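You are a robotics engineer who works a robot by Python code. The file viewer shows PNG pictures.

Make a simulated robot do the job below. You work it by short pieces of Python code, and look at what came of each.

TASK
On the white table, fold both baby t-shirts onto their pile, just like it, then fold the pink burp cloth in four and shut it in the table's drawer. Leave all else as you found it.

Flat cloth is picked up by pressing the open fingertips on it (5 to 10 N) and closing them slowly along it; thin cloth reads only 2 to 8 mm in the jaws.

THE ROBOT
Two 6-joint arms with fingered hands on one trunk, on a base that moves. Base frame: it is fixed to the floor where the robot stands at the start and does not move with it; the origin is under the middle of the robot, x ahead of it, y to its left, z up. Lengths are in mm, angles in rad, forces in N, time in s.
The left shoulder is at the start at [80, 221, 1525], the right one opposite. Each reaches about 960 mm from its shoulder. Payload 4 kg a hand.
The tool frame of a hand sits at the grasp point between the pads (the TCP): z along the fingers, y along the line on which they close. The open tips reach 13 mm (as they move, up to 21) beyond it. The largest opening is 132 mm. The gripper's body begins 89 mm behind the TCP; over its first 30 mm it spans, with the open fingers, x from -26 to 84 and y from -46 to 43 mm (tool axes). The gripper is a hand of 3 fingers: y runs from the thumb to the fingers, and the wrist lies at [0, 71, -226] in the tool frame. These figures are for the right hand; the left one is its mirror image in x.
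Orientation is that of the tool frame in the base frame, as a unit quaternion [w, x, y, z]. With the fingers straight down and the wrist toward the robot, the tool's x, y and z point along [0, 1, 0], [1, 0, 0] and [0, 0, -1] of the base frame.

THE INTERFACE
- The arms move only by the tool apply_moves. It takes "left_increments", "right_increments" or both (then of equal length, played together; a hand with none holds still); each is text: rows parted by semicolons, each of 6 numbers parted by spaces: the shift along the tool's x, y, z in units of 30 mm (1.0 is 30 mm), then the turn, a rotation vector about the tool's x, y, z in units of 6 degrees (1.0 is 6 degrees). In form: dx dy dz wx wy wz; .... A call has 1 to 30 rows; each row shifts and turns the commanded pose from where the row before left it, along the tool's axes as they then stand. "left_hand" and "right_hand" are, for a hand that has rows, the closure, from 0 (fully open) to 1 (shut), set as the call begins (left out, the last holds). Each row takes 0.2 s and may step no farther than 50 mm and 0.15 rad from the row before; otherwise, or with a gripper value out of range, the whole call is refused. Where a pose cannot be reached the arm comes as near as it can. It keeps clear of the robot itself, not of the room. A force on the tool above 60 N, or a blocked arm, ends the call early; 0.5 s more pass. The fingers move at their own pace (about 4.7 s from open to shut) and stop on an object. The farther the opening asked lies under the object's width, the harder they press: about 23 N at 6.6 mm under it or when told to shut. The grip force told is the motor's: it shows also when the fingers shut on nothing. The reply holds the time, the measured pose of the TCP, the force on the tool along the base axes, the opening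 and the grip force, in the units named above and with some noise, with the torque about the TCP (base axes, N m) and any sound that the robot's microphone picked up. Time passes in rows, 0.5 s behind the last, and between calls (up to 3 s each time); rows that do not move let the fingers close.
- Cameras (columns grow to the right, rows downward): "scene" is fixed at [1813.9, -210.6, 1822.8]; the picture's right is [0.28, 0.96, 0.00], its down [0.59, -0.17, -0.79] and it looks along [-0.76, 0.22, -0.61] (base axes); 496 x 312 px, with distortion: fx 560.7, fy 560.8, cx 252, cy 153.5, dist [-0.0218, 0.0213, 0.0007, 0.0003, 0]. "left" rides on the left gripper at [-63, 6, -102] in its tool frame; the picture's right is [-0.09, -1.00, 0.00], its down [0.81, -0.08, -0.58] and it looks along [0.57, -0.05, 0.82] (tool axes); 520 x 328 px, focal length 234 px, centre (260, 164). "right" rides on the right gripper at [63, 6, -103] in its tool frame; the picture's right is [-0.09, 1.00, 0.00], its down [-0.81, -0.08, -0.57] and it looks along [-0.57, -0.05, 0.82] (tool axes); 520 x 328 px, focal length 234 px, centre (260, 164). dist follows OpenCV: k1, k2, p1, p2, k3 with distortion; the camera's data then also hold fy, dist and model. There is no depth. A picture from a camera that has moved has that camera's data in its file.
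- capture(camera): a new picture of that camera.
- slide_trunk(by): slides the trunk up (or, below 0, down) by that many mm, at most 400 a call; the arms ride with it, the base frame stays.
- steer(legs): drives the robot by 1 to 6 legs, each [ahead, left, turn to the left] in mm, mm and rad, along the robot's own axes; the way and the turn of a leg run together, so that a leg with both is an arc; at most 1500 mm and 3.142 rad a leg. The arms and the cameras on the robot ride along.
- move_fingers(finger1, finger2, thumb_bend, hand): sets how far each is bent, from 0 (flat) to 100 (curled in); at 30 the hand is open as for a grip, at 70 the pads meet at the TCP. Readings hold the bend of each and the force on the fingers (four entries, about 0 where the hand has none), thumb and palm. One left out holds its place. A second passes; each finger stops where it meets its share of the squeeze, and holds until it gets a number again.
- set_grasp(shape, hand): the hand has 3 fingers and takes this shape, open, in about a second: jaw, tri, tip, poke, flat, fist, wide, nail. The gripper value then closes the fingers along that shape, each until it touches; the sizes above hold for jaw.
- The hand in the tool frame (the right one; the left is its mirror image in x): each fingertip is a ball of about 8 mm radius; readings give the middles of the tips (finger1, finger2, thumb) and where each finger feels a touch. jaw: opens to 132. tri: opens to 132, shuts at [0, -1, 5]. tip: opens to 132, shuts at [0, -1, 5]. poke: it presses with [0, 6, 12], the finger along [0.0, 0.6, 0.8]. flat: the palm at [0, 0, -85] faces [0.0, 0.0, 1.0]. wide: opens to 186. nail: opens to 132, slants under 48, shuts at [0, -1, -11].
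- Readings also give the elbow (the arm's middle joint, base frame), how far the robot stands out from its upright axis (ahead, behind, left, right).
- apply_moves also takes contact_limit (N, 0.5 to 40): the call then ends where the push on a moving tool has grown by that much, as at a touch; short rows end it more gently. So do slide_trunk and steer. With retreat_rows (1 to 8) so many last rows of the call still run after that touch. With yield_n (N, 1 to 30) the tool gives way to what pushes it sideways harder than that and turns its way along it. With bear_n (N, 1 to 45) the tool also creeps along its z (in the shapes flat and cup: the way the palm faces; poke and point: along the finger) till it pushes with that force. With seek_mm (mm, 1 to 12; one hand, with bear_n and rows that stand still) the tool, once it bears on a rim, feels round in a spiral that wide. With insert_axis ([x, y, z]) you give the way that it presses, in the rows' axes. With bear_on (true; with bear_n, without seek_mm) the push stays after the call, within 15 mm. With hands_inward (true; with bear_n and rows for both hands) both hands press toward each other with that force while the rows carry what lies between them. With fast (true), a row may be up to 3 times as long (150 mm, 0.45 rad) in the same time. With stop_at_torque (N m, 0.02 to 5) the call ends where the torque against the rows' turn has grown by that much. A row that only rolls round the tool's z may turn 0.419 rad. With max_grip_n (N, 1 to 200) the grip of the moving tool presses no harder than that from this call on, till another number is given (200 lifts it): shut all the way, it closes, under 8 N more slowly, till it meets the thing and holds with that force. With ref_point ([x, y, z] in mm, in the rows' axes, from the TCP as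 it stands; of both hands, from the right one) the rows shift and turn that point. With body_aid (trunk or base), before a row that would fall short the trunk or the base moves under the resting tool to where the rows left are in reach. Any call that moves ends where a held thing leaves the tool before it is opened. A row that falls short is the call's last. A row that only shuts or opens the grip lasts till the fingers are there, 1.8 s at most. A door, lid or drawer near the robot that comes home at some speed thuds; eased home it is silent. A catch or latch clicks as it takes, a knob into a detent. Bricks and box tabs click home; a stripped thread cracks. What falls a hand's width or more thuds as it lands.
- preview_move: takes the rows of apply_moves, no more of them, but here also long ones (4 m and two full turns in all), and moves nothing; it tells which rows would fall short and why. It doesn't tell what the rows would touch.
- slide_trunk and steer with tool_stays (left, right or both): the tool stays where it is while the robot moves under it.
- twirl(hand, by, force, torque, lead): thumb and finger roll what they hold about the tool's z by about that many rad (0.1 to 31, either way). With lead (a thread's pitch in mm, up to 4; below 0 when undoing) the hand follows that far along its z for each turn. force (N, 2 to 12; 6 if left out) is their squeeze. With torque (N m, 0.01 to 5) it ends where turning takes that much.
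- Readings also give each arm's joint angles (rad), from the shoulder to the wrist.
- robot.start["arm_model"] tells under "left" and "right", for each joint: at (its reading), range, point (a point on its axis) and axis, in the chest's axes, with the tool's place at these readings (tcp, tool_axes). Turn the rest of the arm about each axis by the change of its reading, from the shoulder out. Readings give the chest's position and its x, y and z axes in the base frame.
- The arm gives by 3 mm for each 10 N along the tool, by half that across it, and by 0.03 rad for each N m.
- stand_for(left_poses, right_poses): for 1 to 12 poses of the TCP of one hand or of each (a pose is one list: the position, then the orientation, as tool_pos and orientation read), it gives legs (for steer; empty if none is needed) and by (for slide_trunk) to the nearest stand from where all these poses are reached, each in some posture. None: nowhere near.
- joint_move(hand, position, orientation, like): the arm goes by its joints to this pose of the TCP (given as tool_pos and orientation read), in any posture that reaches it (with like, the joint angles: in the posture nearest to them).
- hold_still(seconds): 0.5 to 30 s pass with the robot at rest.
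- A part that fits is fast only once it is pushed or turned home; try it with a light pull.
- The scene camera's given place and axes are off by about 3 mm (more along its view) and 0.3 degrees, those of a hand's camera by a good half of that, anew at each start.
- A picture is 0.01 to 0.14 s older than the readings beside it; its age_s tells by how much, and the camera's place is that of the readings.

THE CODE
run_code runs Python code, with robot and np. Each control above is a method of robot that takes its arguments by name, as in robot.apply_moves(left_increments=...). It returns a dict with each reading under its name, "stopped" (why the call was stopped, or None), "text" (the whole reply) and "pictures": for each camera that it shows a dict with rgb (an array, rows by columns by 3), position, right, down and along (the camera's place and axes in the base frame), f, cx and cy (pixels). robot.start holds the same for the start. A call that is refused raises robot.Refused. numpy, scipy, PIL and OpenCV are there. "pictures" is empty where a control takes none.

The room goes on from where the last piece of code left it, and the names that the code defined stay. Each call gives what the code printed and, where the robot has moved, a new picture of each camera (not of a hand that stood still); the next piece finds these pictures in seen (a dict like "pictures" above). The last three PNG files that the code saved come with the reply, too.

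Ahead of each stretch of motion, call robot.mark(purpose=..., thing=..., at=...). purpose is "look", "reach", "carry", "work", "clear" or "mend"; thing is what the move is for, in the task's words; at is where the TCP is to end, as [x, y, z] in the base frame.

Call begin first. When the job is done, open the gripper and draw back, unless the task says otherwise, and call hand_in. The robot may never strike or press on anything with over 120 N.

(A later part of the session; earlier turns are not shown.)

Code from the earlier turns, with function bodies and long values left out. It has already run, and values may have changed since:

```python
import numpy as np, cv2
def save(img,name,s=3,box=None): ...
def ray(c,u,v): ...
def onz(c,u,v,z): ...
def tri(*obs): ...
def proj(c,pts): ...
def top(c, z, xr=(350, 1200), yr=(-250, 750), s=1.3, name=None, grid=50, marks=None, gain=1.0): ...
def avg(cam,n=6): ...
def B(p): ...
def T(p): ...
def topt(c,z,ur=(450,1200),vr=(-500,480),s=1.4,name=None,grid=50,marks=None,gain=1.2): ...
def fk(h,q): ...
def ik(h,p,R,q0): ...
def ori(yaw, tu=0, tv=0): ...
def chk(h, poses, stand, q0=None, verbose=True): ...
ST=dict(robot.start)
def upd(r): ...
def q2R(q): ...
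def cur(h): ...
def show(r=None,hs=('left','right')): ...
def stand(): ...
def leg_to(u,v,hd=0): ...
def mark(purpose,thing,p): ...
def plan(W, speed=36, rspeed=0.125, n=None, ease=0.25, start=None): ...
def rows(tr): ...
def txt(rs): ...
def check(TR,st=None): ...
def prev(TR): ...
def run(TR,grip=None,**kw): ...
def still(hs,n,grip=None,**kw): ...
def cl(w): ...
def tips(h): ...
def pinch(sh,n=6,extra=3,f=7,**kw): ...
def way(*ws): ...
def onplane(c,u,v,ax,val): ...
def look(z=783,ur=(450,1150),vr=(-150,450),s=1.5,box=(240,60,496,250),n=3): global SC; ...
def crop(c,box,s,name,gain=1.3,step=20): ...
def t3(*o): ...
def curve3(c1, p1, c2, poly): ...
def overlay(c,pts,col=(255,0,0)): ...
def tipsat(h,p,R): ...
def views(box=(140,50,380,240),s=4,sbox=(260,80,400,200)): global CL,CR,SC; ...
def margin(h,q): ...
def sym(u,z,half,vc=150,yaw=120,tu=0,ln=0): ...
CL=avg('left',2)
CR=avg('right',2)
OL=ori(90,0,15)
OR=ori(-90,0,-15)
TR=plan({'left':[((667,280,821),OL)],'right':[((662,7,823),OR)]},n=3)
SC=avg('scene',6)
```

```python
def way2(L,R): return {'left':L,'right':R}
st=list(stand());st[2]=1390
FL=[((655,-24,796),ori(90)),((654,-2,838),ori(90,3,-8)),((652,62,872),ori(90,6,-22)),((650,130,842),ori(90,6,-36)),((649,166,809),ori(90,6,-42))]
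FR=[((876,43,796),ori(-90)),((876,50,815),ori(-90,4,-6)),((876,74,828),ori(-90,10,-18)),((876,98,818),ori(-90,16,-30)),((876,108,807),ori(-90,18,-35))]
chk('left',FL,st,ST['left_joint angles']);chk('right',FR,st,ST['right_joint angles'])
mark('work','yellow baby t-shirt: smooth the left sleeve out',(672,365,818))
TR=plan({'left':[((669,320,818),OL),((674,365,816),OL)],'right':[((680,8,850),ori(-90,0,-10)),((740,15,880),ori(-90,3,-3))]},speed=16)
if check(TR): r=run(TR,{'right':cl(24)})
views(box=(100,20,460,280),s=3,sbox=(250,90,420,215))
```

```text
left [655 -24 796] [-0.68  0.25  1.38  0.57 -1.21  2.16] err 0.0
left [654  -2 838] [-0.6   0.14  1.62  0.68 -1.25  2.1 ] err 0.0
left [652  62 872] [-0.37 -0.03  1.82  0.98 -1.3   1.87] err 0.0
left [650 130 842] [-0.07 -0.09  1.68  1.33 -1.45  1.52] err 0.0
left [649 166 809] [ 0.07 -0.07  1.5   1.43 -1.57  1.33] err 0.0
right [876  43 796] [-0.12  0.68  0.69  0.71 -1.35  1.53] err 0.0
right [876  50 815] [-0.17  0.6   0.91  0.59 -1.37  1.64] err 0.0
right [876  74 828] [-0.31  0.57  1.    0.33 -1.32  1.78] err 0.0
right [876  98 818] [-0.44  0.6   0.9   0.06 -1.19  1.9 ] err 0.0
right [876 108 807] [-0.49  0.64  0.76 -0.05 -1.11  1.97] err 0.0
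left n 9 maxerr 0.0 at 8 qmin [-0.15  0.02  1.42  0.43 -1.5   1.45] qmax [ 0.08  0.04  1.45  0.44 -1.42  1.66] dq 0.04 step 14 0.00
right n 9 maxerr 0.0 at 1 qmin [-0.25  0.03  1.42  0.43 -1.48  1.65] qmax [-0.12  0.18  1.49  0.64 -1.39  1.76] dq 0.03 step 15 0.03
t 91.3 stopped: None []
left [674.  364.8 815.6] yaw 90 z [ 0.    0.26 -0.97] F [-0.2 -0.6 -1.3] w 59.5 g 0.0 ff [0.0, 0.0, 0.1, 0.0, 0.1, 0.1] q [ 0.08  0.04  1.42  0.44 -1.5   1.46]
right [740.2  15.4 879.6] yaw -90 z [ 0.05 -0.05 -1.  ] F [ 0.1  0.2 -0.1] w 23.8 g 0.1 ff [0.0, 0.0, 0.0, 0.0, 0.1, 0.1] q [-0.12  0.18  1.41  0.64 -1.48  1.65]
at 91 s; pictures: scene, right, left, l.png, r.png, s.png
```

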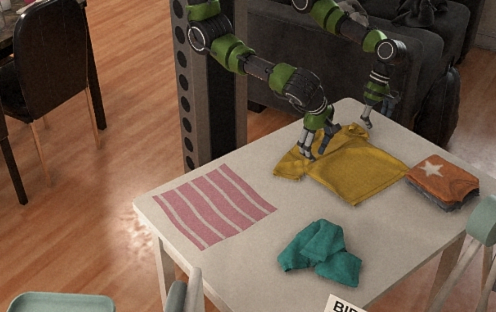

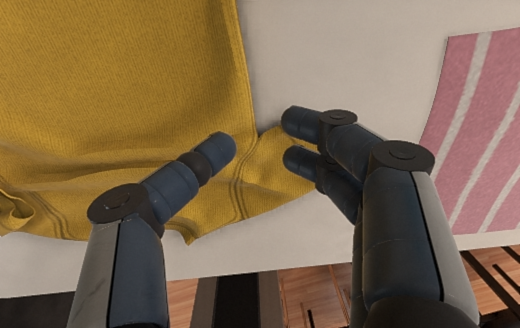

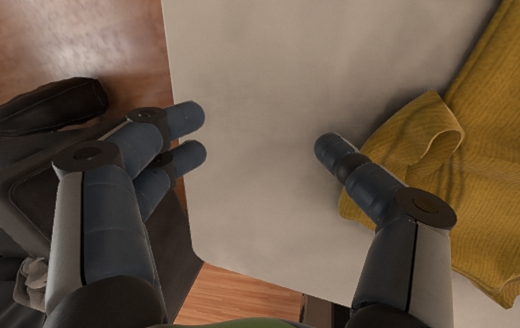

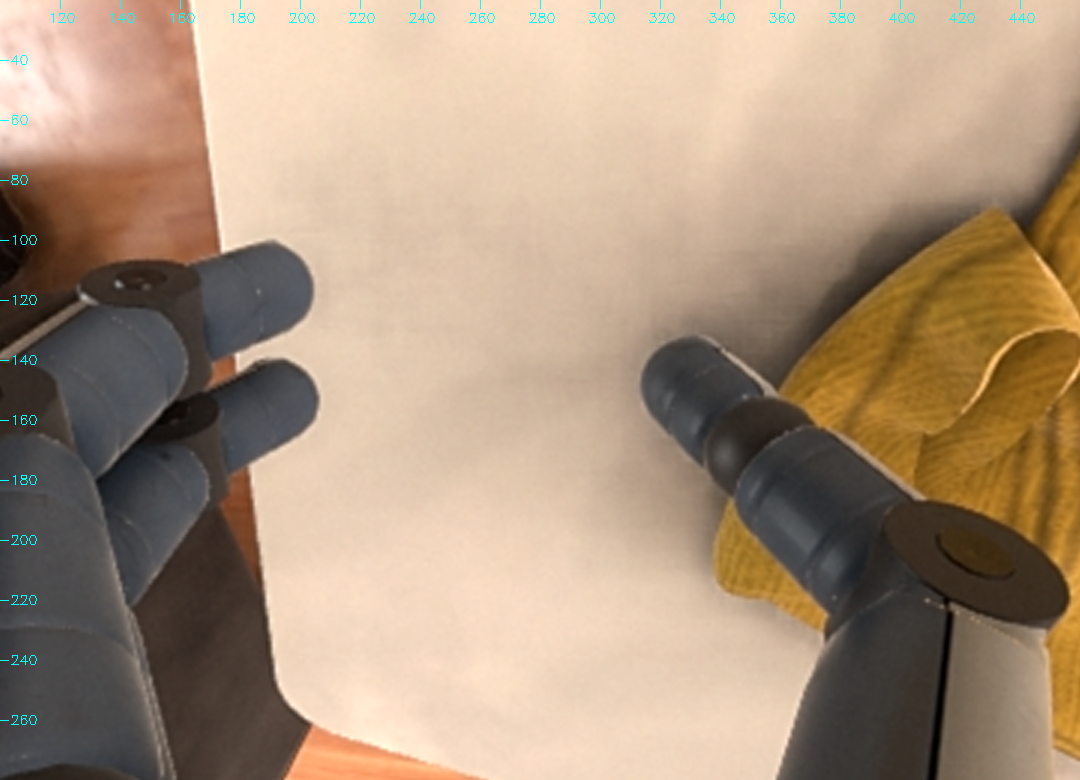

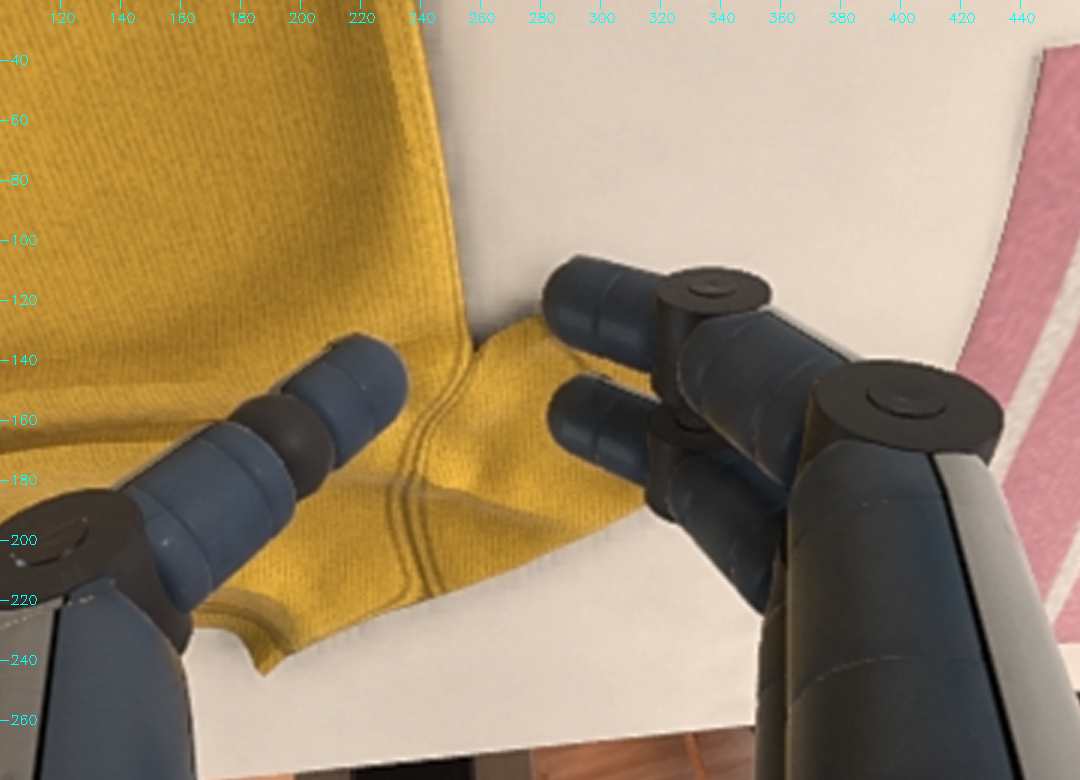

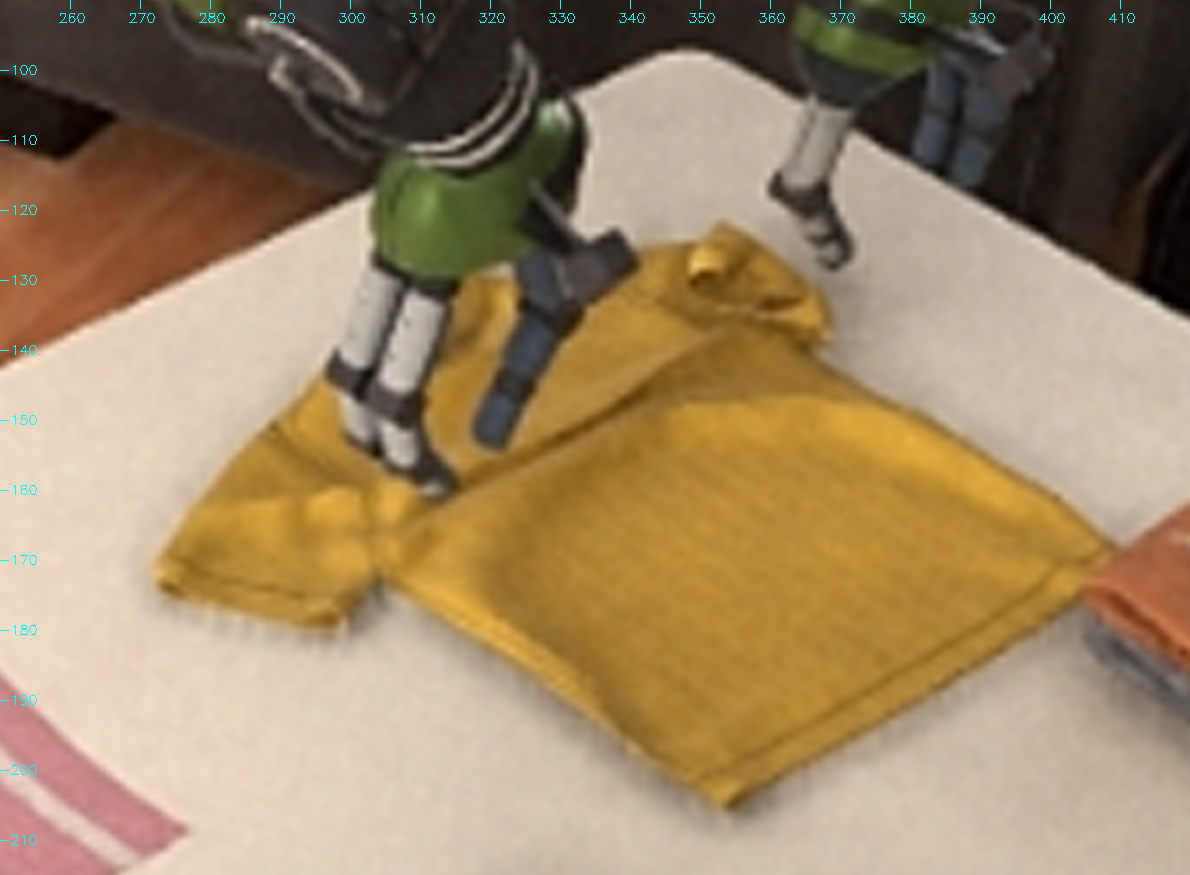

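```python
mark('reach','yellow baby t-shirt, right sleeve and hem corner',(655,-36,800))
TR=plan({'left':[((668,300,880),ori(90,0,10)),((657,-36,940),ori(90))],'right':[((800,22,915),ori(-90,2,0)),((876,31,940),ori(-90))]},speed=38)
if check(TR):
    r=run(TR,{'left':cl(28)})
    r=upd(robot.slide_trunk(by=-110));show(r)
CL=avg('left',2);CR=avg('right',2);SC=avg('scene',3)
topt(CL,785,(580,760),(-100,80),5,'l.png',marks=tips('left'),grid=10,gain=1.6)
topt(CR,785,(760,940),(-50,130),5,'r.png',marks=tips('right'),grid=10);
```

```text
left n 15 maxerr 0.0 at 12 qmin [-0.69  0.    1.42  0.44 -1.62  1.45] qmax [ 0.08  0.28  1.71  0.57 -1.28  2.23] dq 0.07 step 38 0.03
right n 15 maxerr 0.0 at 0 qmin [-0.12  0.18  0.87  0.63 -1.52  1.61] qmax [-0.1   0.64  1.41  0.7  -1.46  1.66] dq 0.06 step 22 0.02
t 95.7 stopped: None []
left [657.5 -32.8 940.4] yaw 90 z [-0. -0. -1.] F [-0.1 -1.2  0.1] w 26.9 g 0.1 ff [0.0, 0.1, 0.1, 0.0, 0.0, 0.0] q [-0.69  0.28  1.45  0.55 -1.28  2.22]
right [876.1  30.9 939.9] yaw -90 z [ 0.01  0.01 -1.  ] F [ 0.1  0.2 -0.4] w 23.8 g 0.1 ff [0.0, 0.0, 0.0, 0.0, 0.0, 0.0] q [-0.09  0.64  0.88  0.7  -1.47  1.61]
t 97.7 stopped: None []
left [657.3 -32.6 831.2] yaw 90 z [-0. -0. -1.] F [ 0.1 -0.1 -0.9] w 26.9 g 0.1 ff [0.0, 0.1, 0.1, 0.1, 0.1, 0.0] q [-0.69  0.28  1.45  0.55 -1.29  2.22]
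right [875.2  30.9 830.6] yaw -90 z [ 0.    0.01 -1.  ] F [ 0.6  0.3 -0.1] w 23.8 g 0.1 ff [0.1, 0.0, 0.1, 0.0, 0.1, 0.0] q [-0.09  0.64  0.88  0.7  -1.47  1.61]
at 98 s; pictures: scene, right, left, l.png, r.png
```

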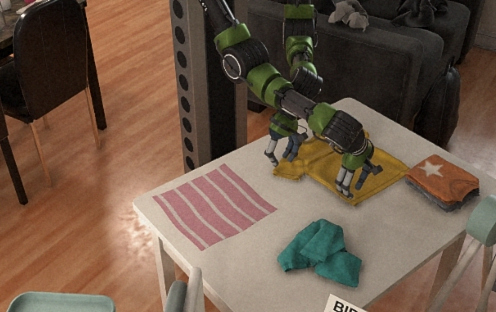

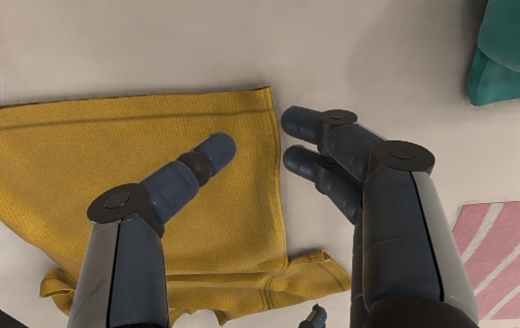

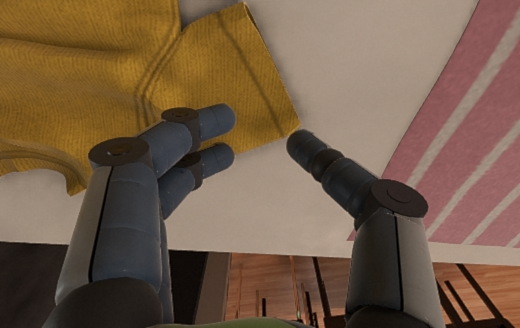

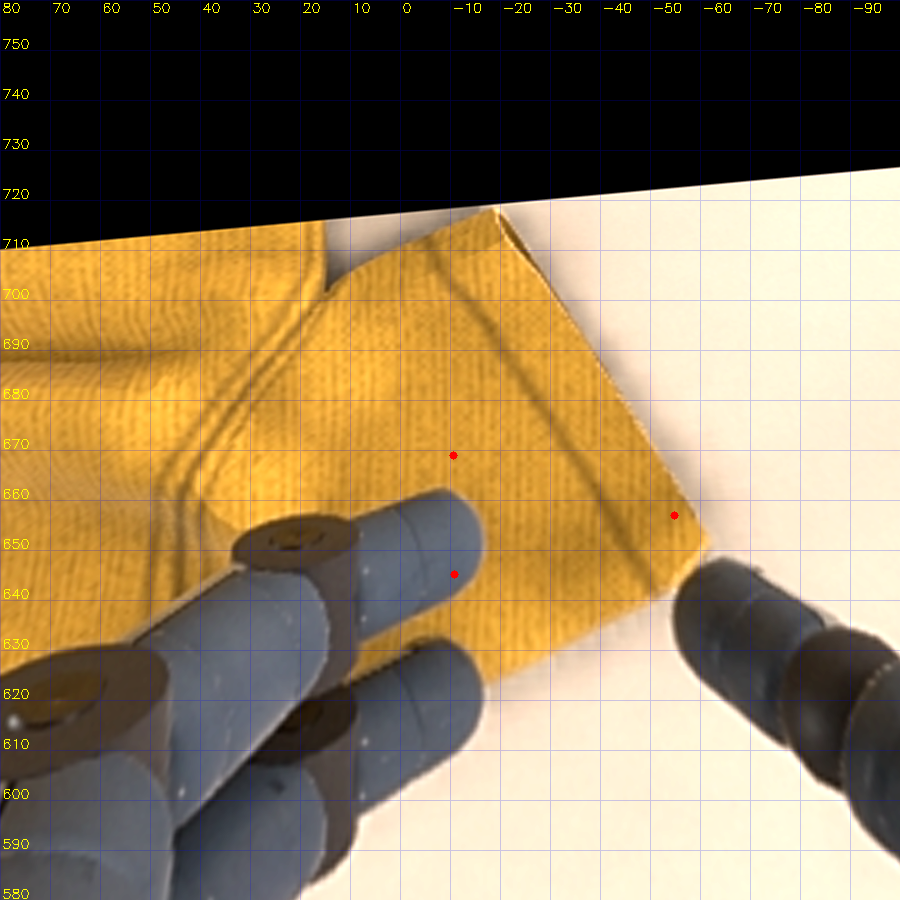

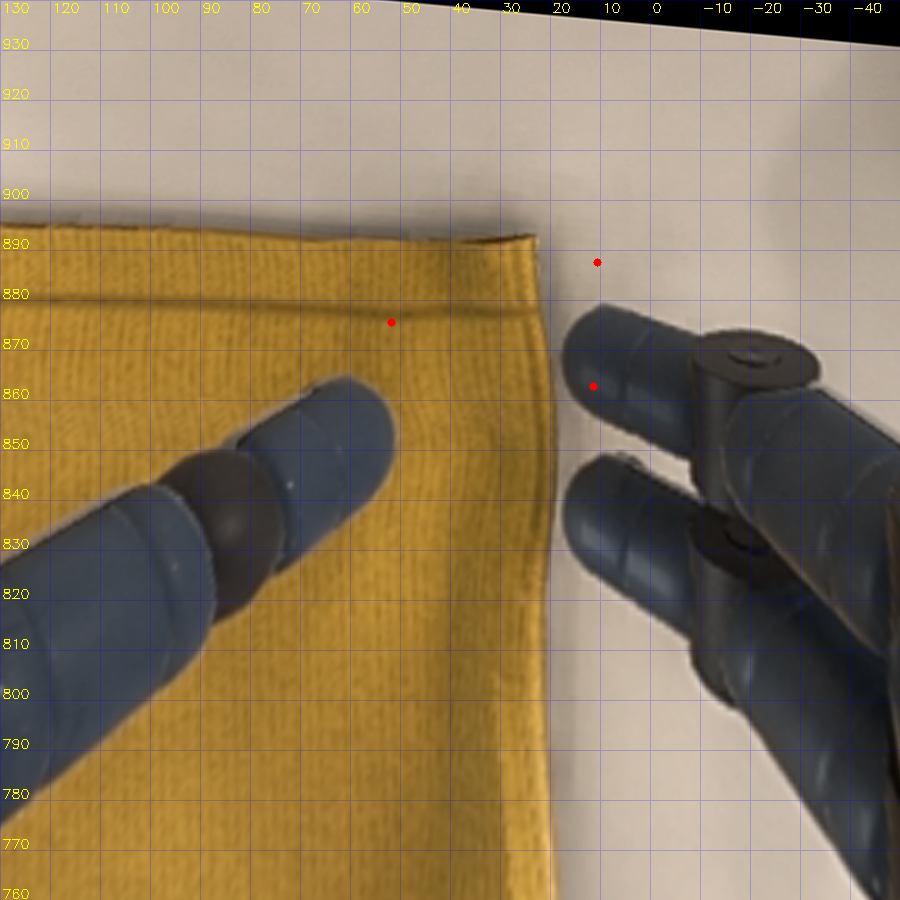

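```python
TR=plan({'left':[((657,-36,800),ori(90))],'right':[((871,33,800),ori(-90))]},n=3)
r=run(TR)
r=still(('left','right'),4,bear_n=7)
r=pinch({'left':(0,12,0),'right':(0,11,0)},n=5,extra=2)
print(ST['left_fingertips'],ST['right_fingertips'])
views(sbox=(250,90,420,215))
```

```text
t 98.9 stopped: None []
left [657.  -35.8 799.3] yaw 90 z [-0. -0. -1.] F [ 0.2 -0.5  0.1] w 26.9 g 0.0 ff [0.1, 0.0, 0.1, 0.1, 0.0, 0.1] q [-0.69  0.28  1.35  0.56 -1.2   2.18]
right [871.2  33.1 799.5] yaw -90 z [-0. -0. -1.] F [0.2 0.1 0.3] w 23.8 g 0.0 ff [0.1, 0.0, 0.0, 0.1, 0.1, 0.0] q [-0.1   0.66  0.76  0.71 -1.39  1.55]
t 100.3 stopped: None []
left [657.  -36.2 795.6] yaw 90 z [ 0. -0. -1.] F [-0.6  0.8  7.5] w 30.1 g 0.0 ff [0.1, 0.0, 0.0, 0.0, 0.0, 0.1] q [-0.7   0.29  1.34  0.56 -1.18  2.17]
right [871.3  33.7 795. ] yaw -90 z [-0.  0. -1.] F [-1.3  0.7  8.9] w 23.8 g 0.1 ff [0.0, 0.1, 0.0, 0.0, 0.1, 0.1] q [-0.1   0.67  0.71  0.72 -1.37  1.52]
t 102.4 stopped: None []
left [657.2 -24.3 796.2] yaw 90 z [ 0.01  0.   -1.  ] F [ 0.3 -0.2  7.3] w 0.0 g 23.0 ff [0.1, 0.0, 0.0, 0.1, 0.0, 0.0] q [-0.68  0.26  1.37  0.56 -1.2   2.16]
right [871.9  44.1 794.8] yaw -90 z [-0.  0. -1.] F [ 0.4 -0.8  5.6] w 0.0 g 23.4 ff [0.0, 0.0, 0.0, 0.0, 0.0, 0.0] q [-0.12  0.68  0.7   0.71 -1.35  1.54]
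[[-11.9, 5.8, 5.8], [12.0, 5.1, 4.1], [0.1, -8.5, 4.9]] [[11.9, 5.2, 4.9], [-11.9, 3.2, 6.0], [0.0, -7.3, 2.2]]
at 103 s; pictures: scene, right, left, l.png, r.png, s.png
```

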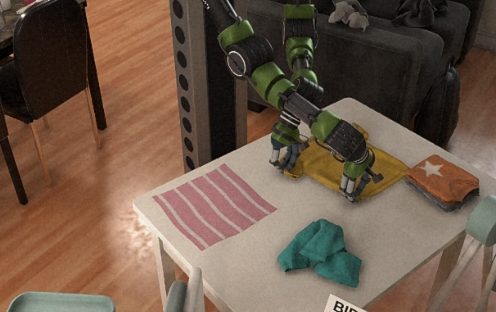

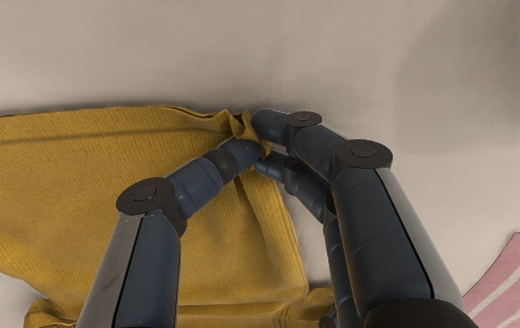

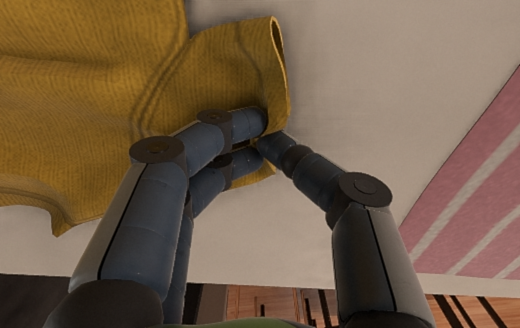

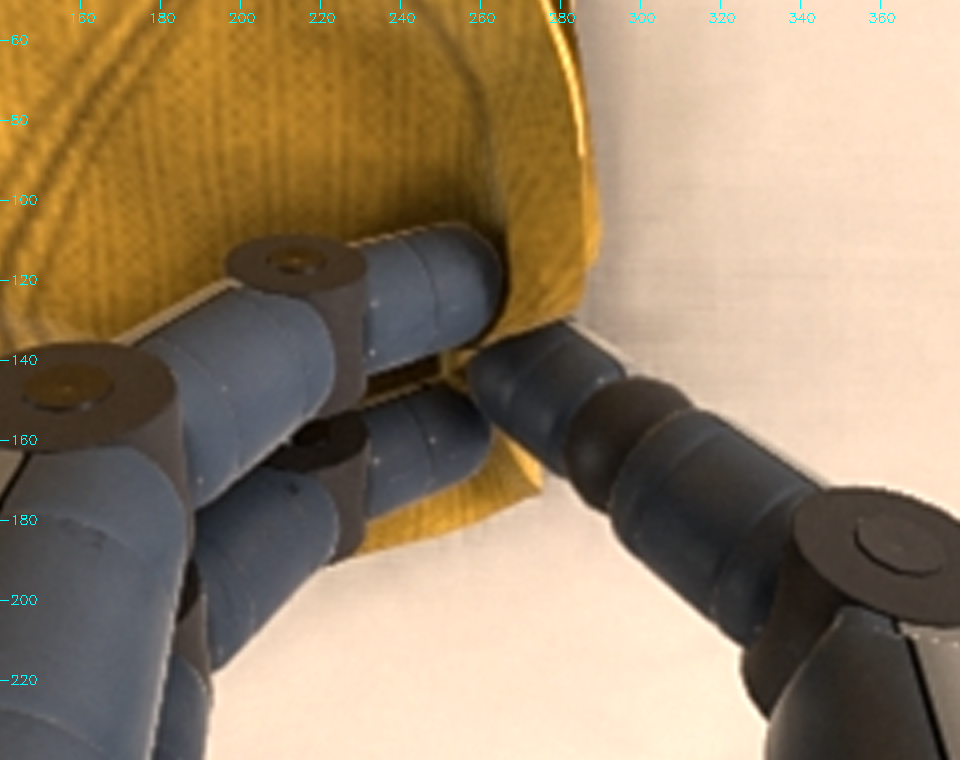

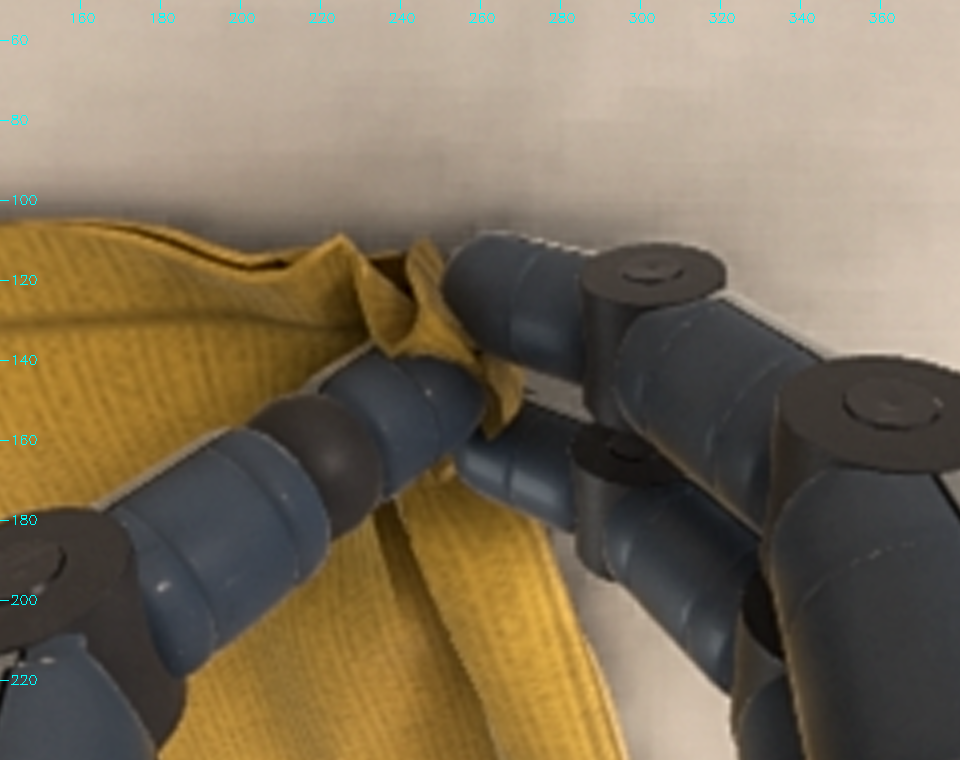

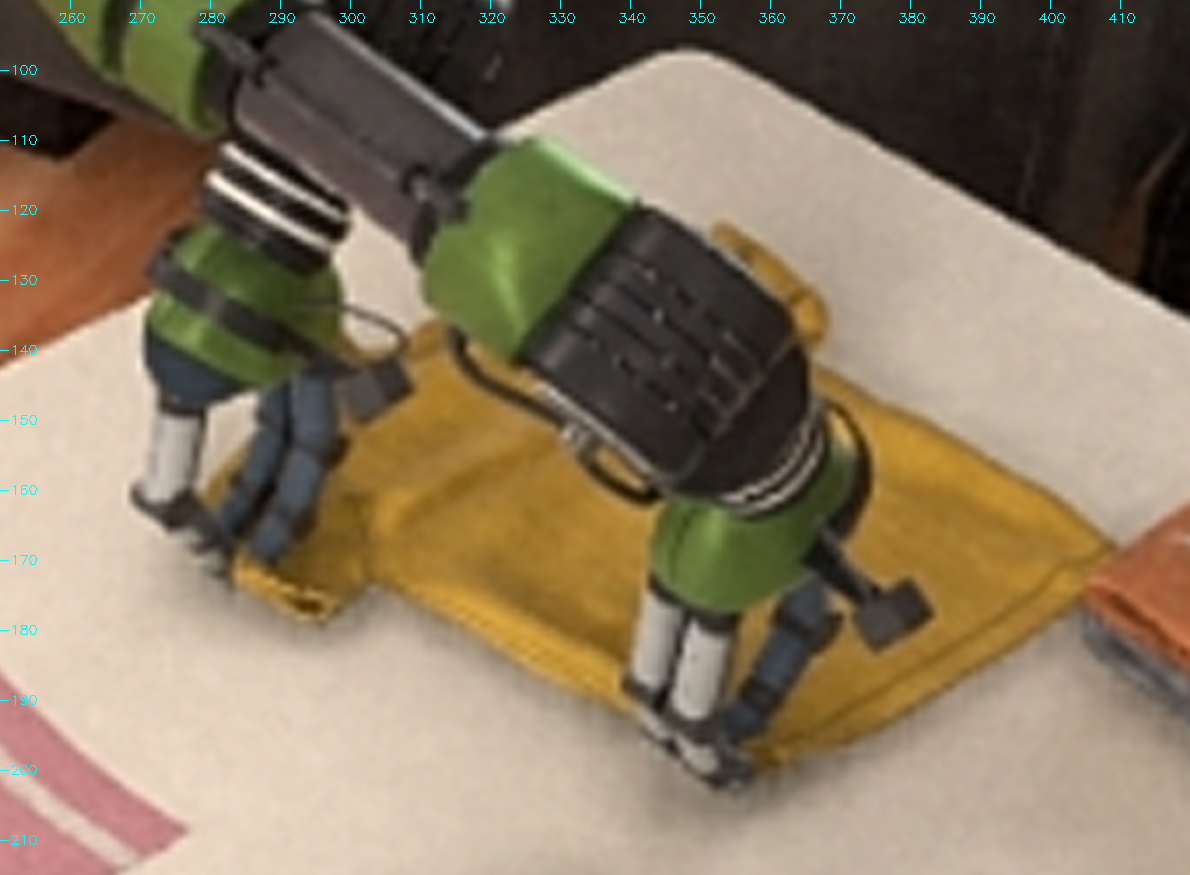

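```python
mark('work','yellow baby t-shirt: fold the right side in',(649,166,809))
FL=[((654,-2,838),ori(90,3,-8)),((651,62,872),ori(90,6,-22)),((649,130,842),ori(90,6,-36)),((648,164,812),ori(90,6,-42))]
FR=[((872,51,815),ori(-90,4,-6)),((872,75,829),ori(-90,10,-18)),((872,99,820),ori(-90,16,-30)),((872,110,810),ori(-90,18,-35))]
TR=plan(way2(FL,FR),speed=20)
if check(TR): r=run(TR)
views(box=(60,20,460,300),s=3,sbox=(250,90,420,215))
```

```text
left n 15 maxerr 0.0 at 11 qmin [-0.68 -0.1   1.38  0.56 -1.57  1.34] qmax [ 0.07  0.25  1.82  1.43 -1.2   2.17] dq 0.10 step 21 0.07
right n 15 maxerr 0.0 at 11 qmin [-0.49  0.56  0.71 -0.05 -1.38  1.54] qmax [-0.12  0.67  1.03  0.71 -1.13  1.97] dq 0.07 step 8 0.06
t 106.8 stopped: None []
left [647.8 164.5 807.7] yaw 87 z [ 0.09 -0.66 -0.74] F [ 1.3 -0.2  1.4] w 0.0 g 22.7 ff [0.0, 0.0, 0.0, 0.1, 0.0, 0.0] q [ 0.06 -0.07  1.5   1.43 -1.56  1.34]
right [870.8 111.1 807.1] yaw -96 z [ 0.29 -0.57 -0.77] F [ 1.3  2.3 -0.3] w 0.0 g 23.1 ff [0.0, 0.1, 0.0, 0.0, 0.1, 0.0] q [-0.49  0.63  0.79 -0.06 -1.13  1.97]
at 107 s; pictures: scene, right, left, l.png, r.png, s.png
```

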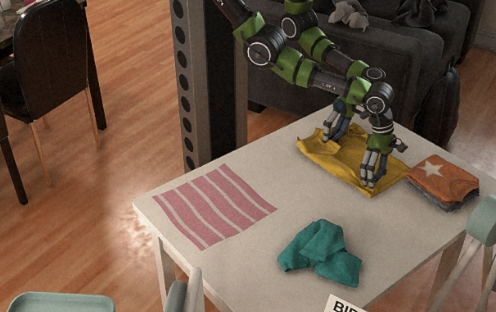

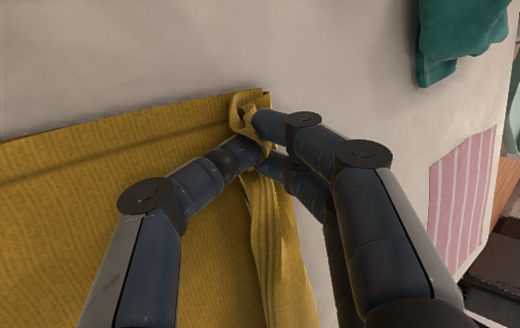

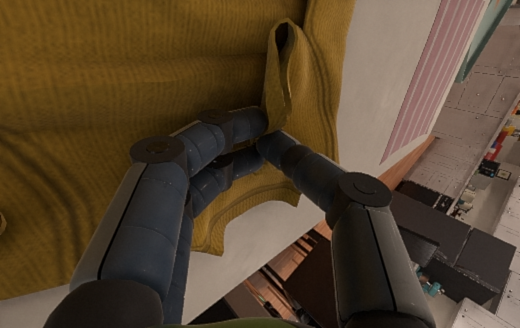

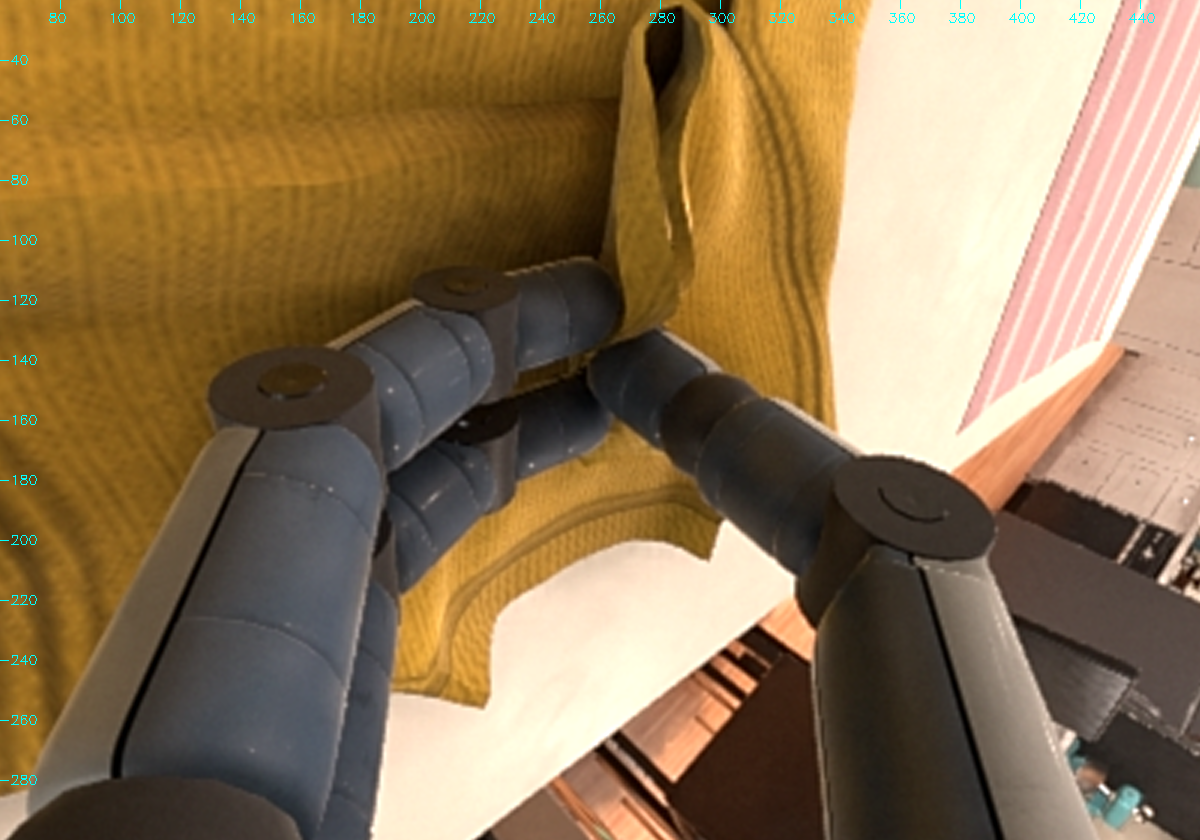

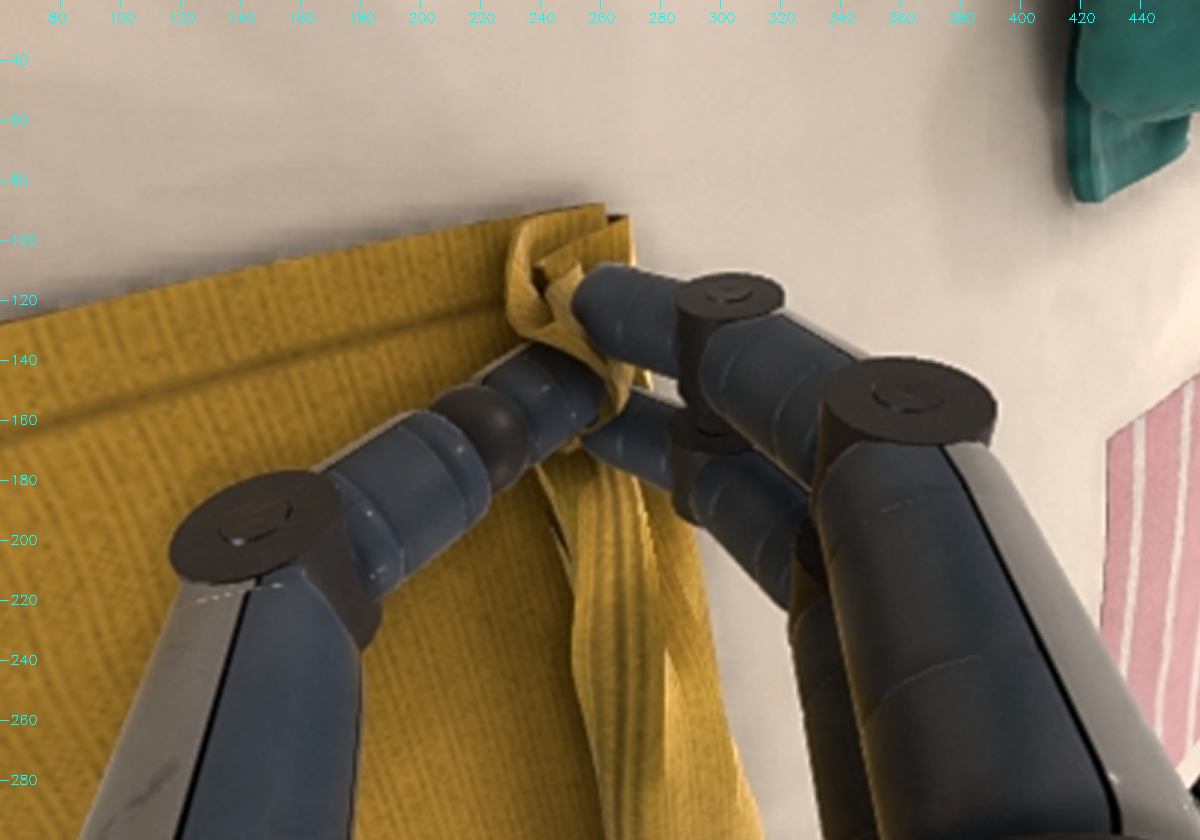

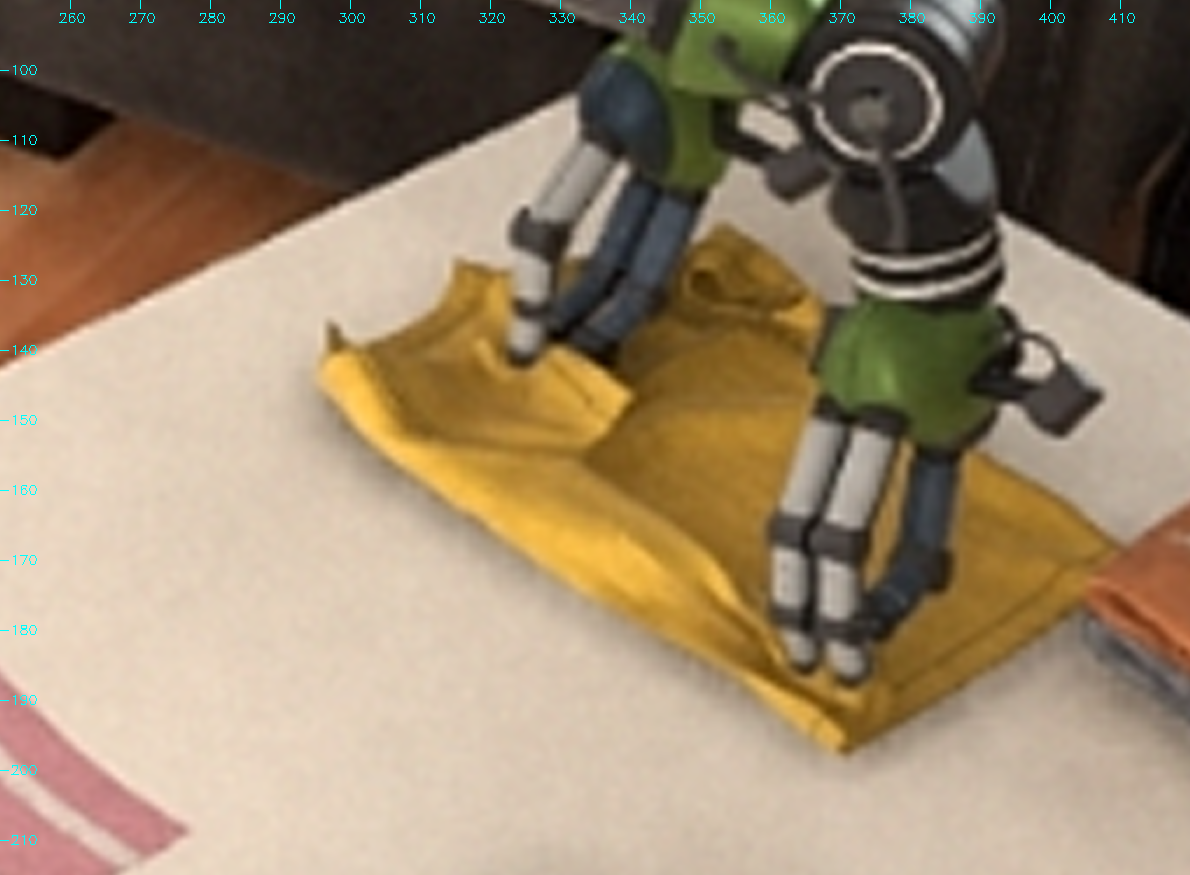

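```python
topt(SC,788,(520,920),(0,350),2.5,'top0.png')
def release(W,w=18,wait=3,speed=14):
    TR=plan(W,speed=speed)
    TR={h:[t[0]]*wait+t for h,t in TR.items()}
    if check(TR): return run(TR,cl(w))
mark('clear','yellow baby t-shirt',(655,225,860))
r=release({'left':[((648,172,812),ori(90,6,-42)),((648,200,816),ori(90,6,-38)),((652,228,865),ori(90,4,-20))],'right':[((871,118,811),ori(-90,18,-35)),((871,142,815),ori(-90,18,-32)),((850,160,865),ori(-90,14,-18))]})
views(box=(60,0,500,300),s=3,sbox=(250,90,420,215))
topt(SC,788,(520,920),(0,350),2.5,'top.png');
```

```text
left n 12 maxerr 0.0 at 0 qmin [ 0.07 -0.09  1.5   1.06 -1.7   1.34] qmax [ 0.14 -0.07  1.86  1.43 -1.57  1.67] dq 0.07 step 14 0.07
right n 12 maxerr 0.0 at 9 qmin [-0.52  0.54  0.76 -0.06 -1.33  1.94] qmax [-0.47  0.66  1.15  0.25 -1.11  1.99] dq 0.10 step 15 0.06
t 111.4 stopped: None []
left [652.1 228.3 864.5] yaw 89 z [ 0.07 -0.35 -0.93] F [ 0.5 -0.7 -0.1] w 19.9 g 0.1 ff [0.1, 0.0, 0.0, 0.0, 0.1, 0.0] q [ 0.08 -0.07  1.86  1.07 -1.7   1.67]
right [849.8 159.4 865.1] yaw -93 z [ 0.24 -0.31 -0.92] F [ 0.5  1.6 -1.1] w 18.5 g 0.0 ff [0.0, 0.0, 0.0, 0.0, 0.0, 0.0] q [-0.47  0.55  1.16  0.25 -1.33  1.94]
at 111 s; pictures: scene, right, left, r.png, s.png, top.png
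```

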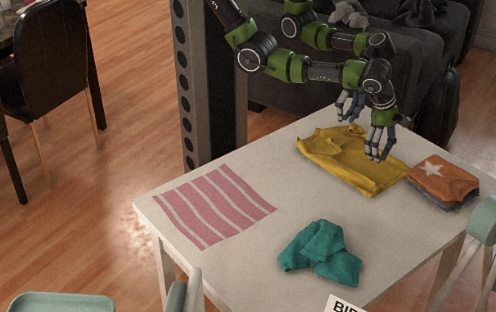

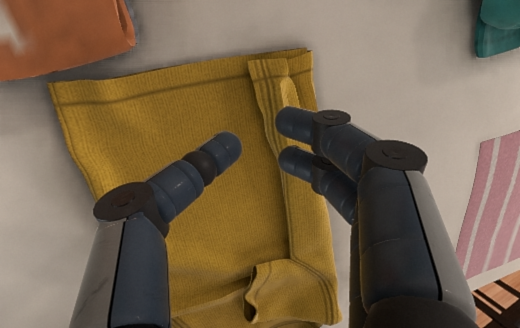

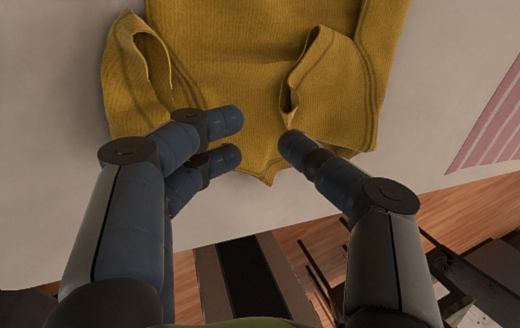

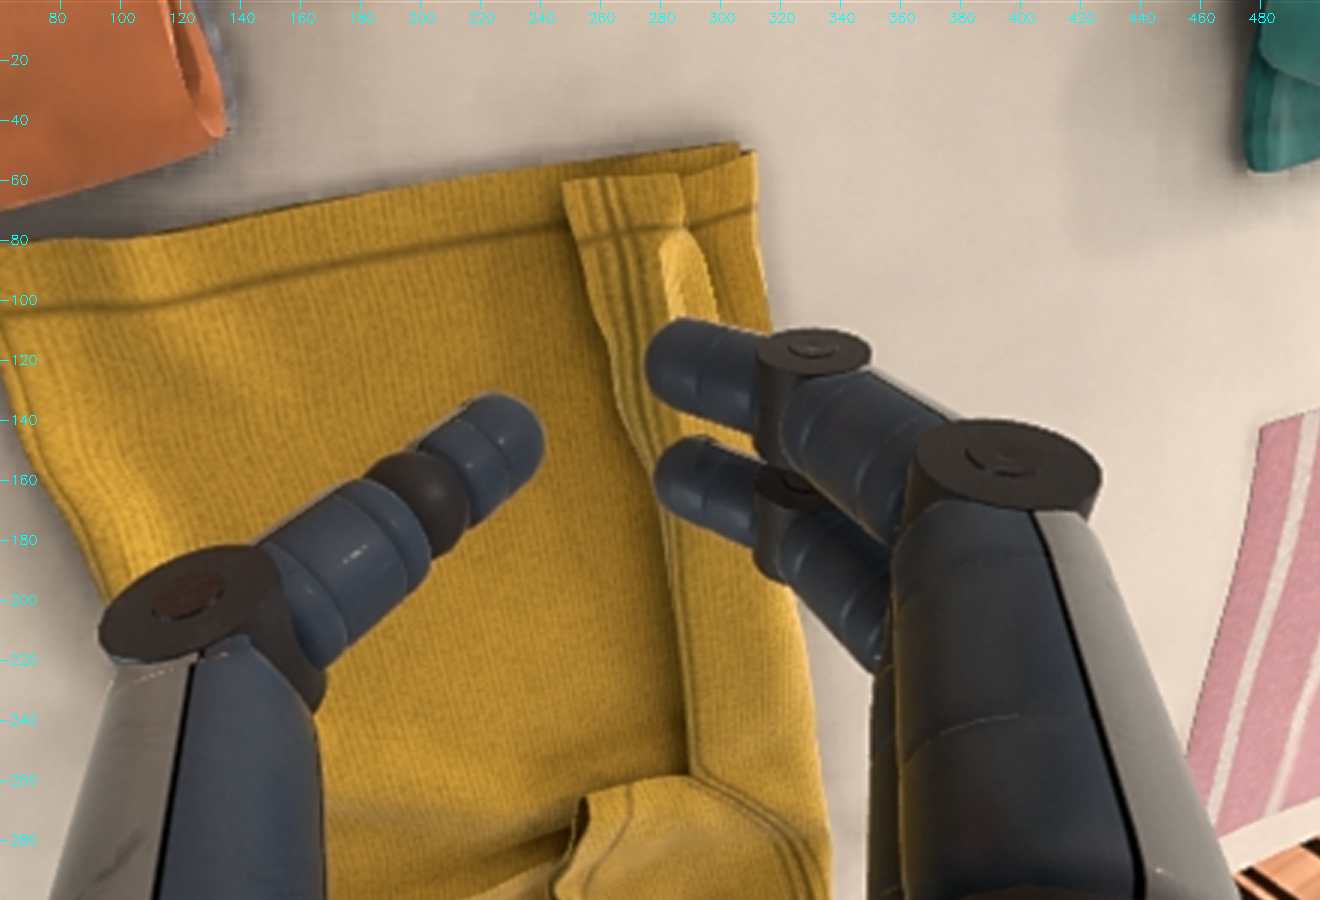

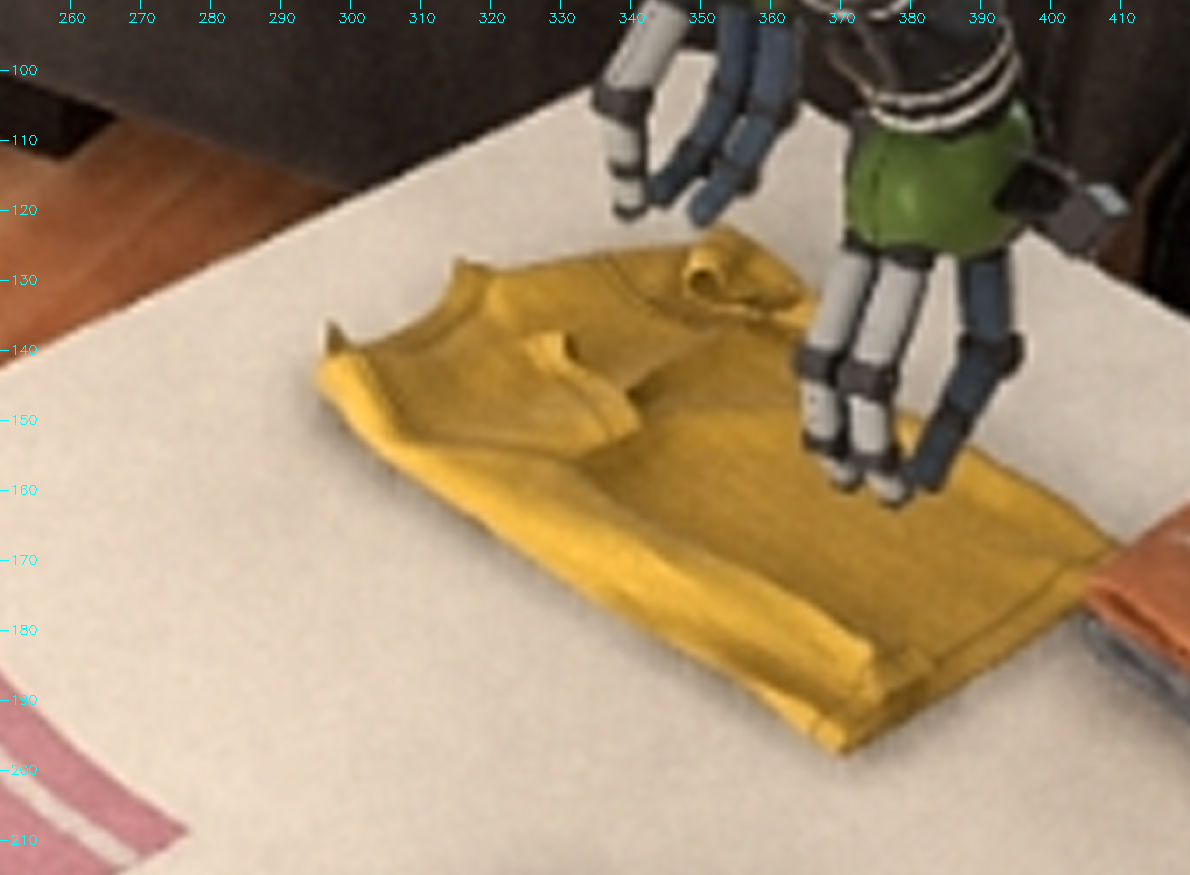

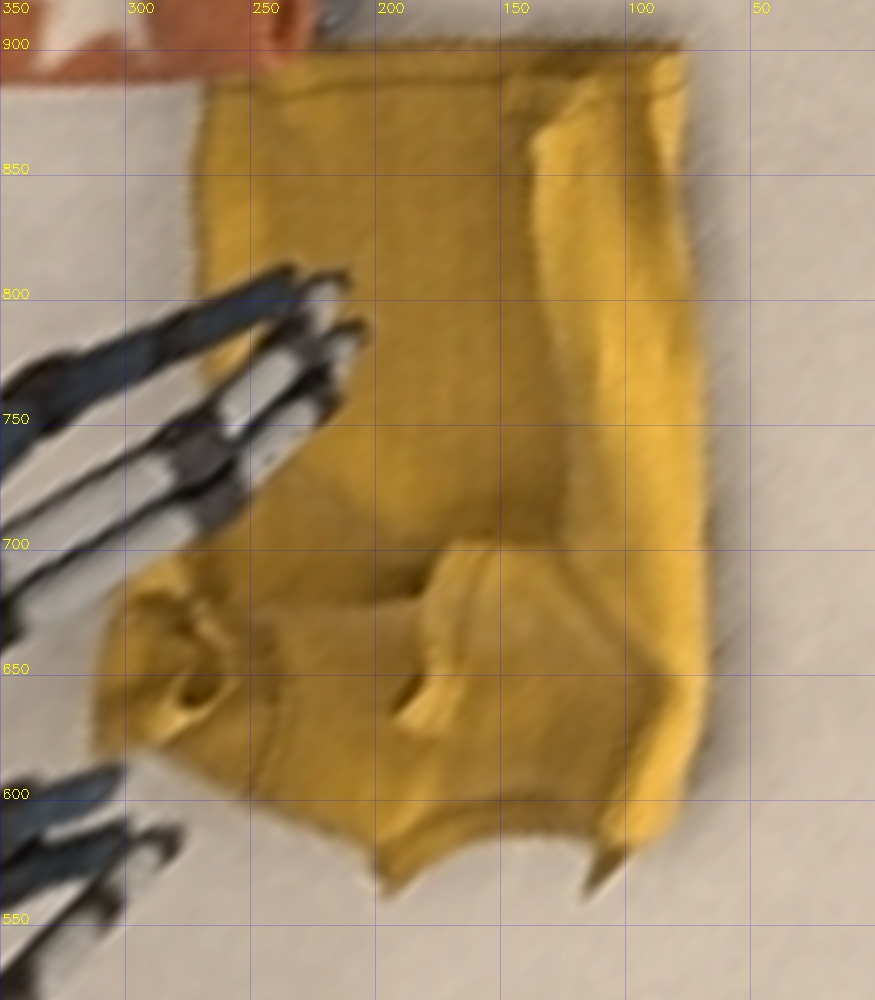

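```python
crop(CL,(70,0,250,180),6,'l.png',1.7,step=10);crop(SC,(330,112,380,152),24,'s.png',step=5)
topt(CL,790,(580,730),(200,350),6,'r.png',grid=10,gain=1.6)
for nm,o in [('cuff top corner',[(CL,170,90),(SC,348.5,128)]),('cuff low',[(CL,147,32),(SC,361,135)])]: print(nm,t3(*o))
print('hem L',T(onz(CR,49,84,785)).round(),T(onz(CR,62,122,785)).round(),'fold',T(onz(CR,312,52,787)).round(),T(onz(CR,335,260,790)).round(),T(onz(CL,378,140,790)).round(), 'neckL',T(onz(CL,270,185,786)).round())
```

```text
cuff top corner (array([657., 261., 803.]), [11.0, 11.0])
cuff low (array([694., 272., 795.]), [5.0, 5.0])
hem L [897. 272. 785.] [872. 274. 785.] fold [896.  85. 787.] [675.  70. 790.] [607.  54. 790.] neckL [565. 179. 786.]
at 111 s; pictures: l.png, s.png, r.png
```

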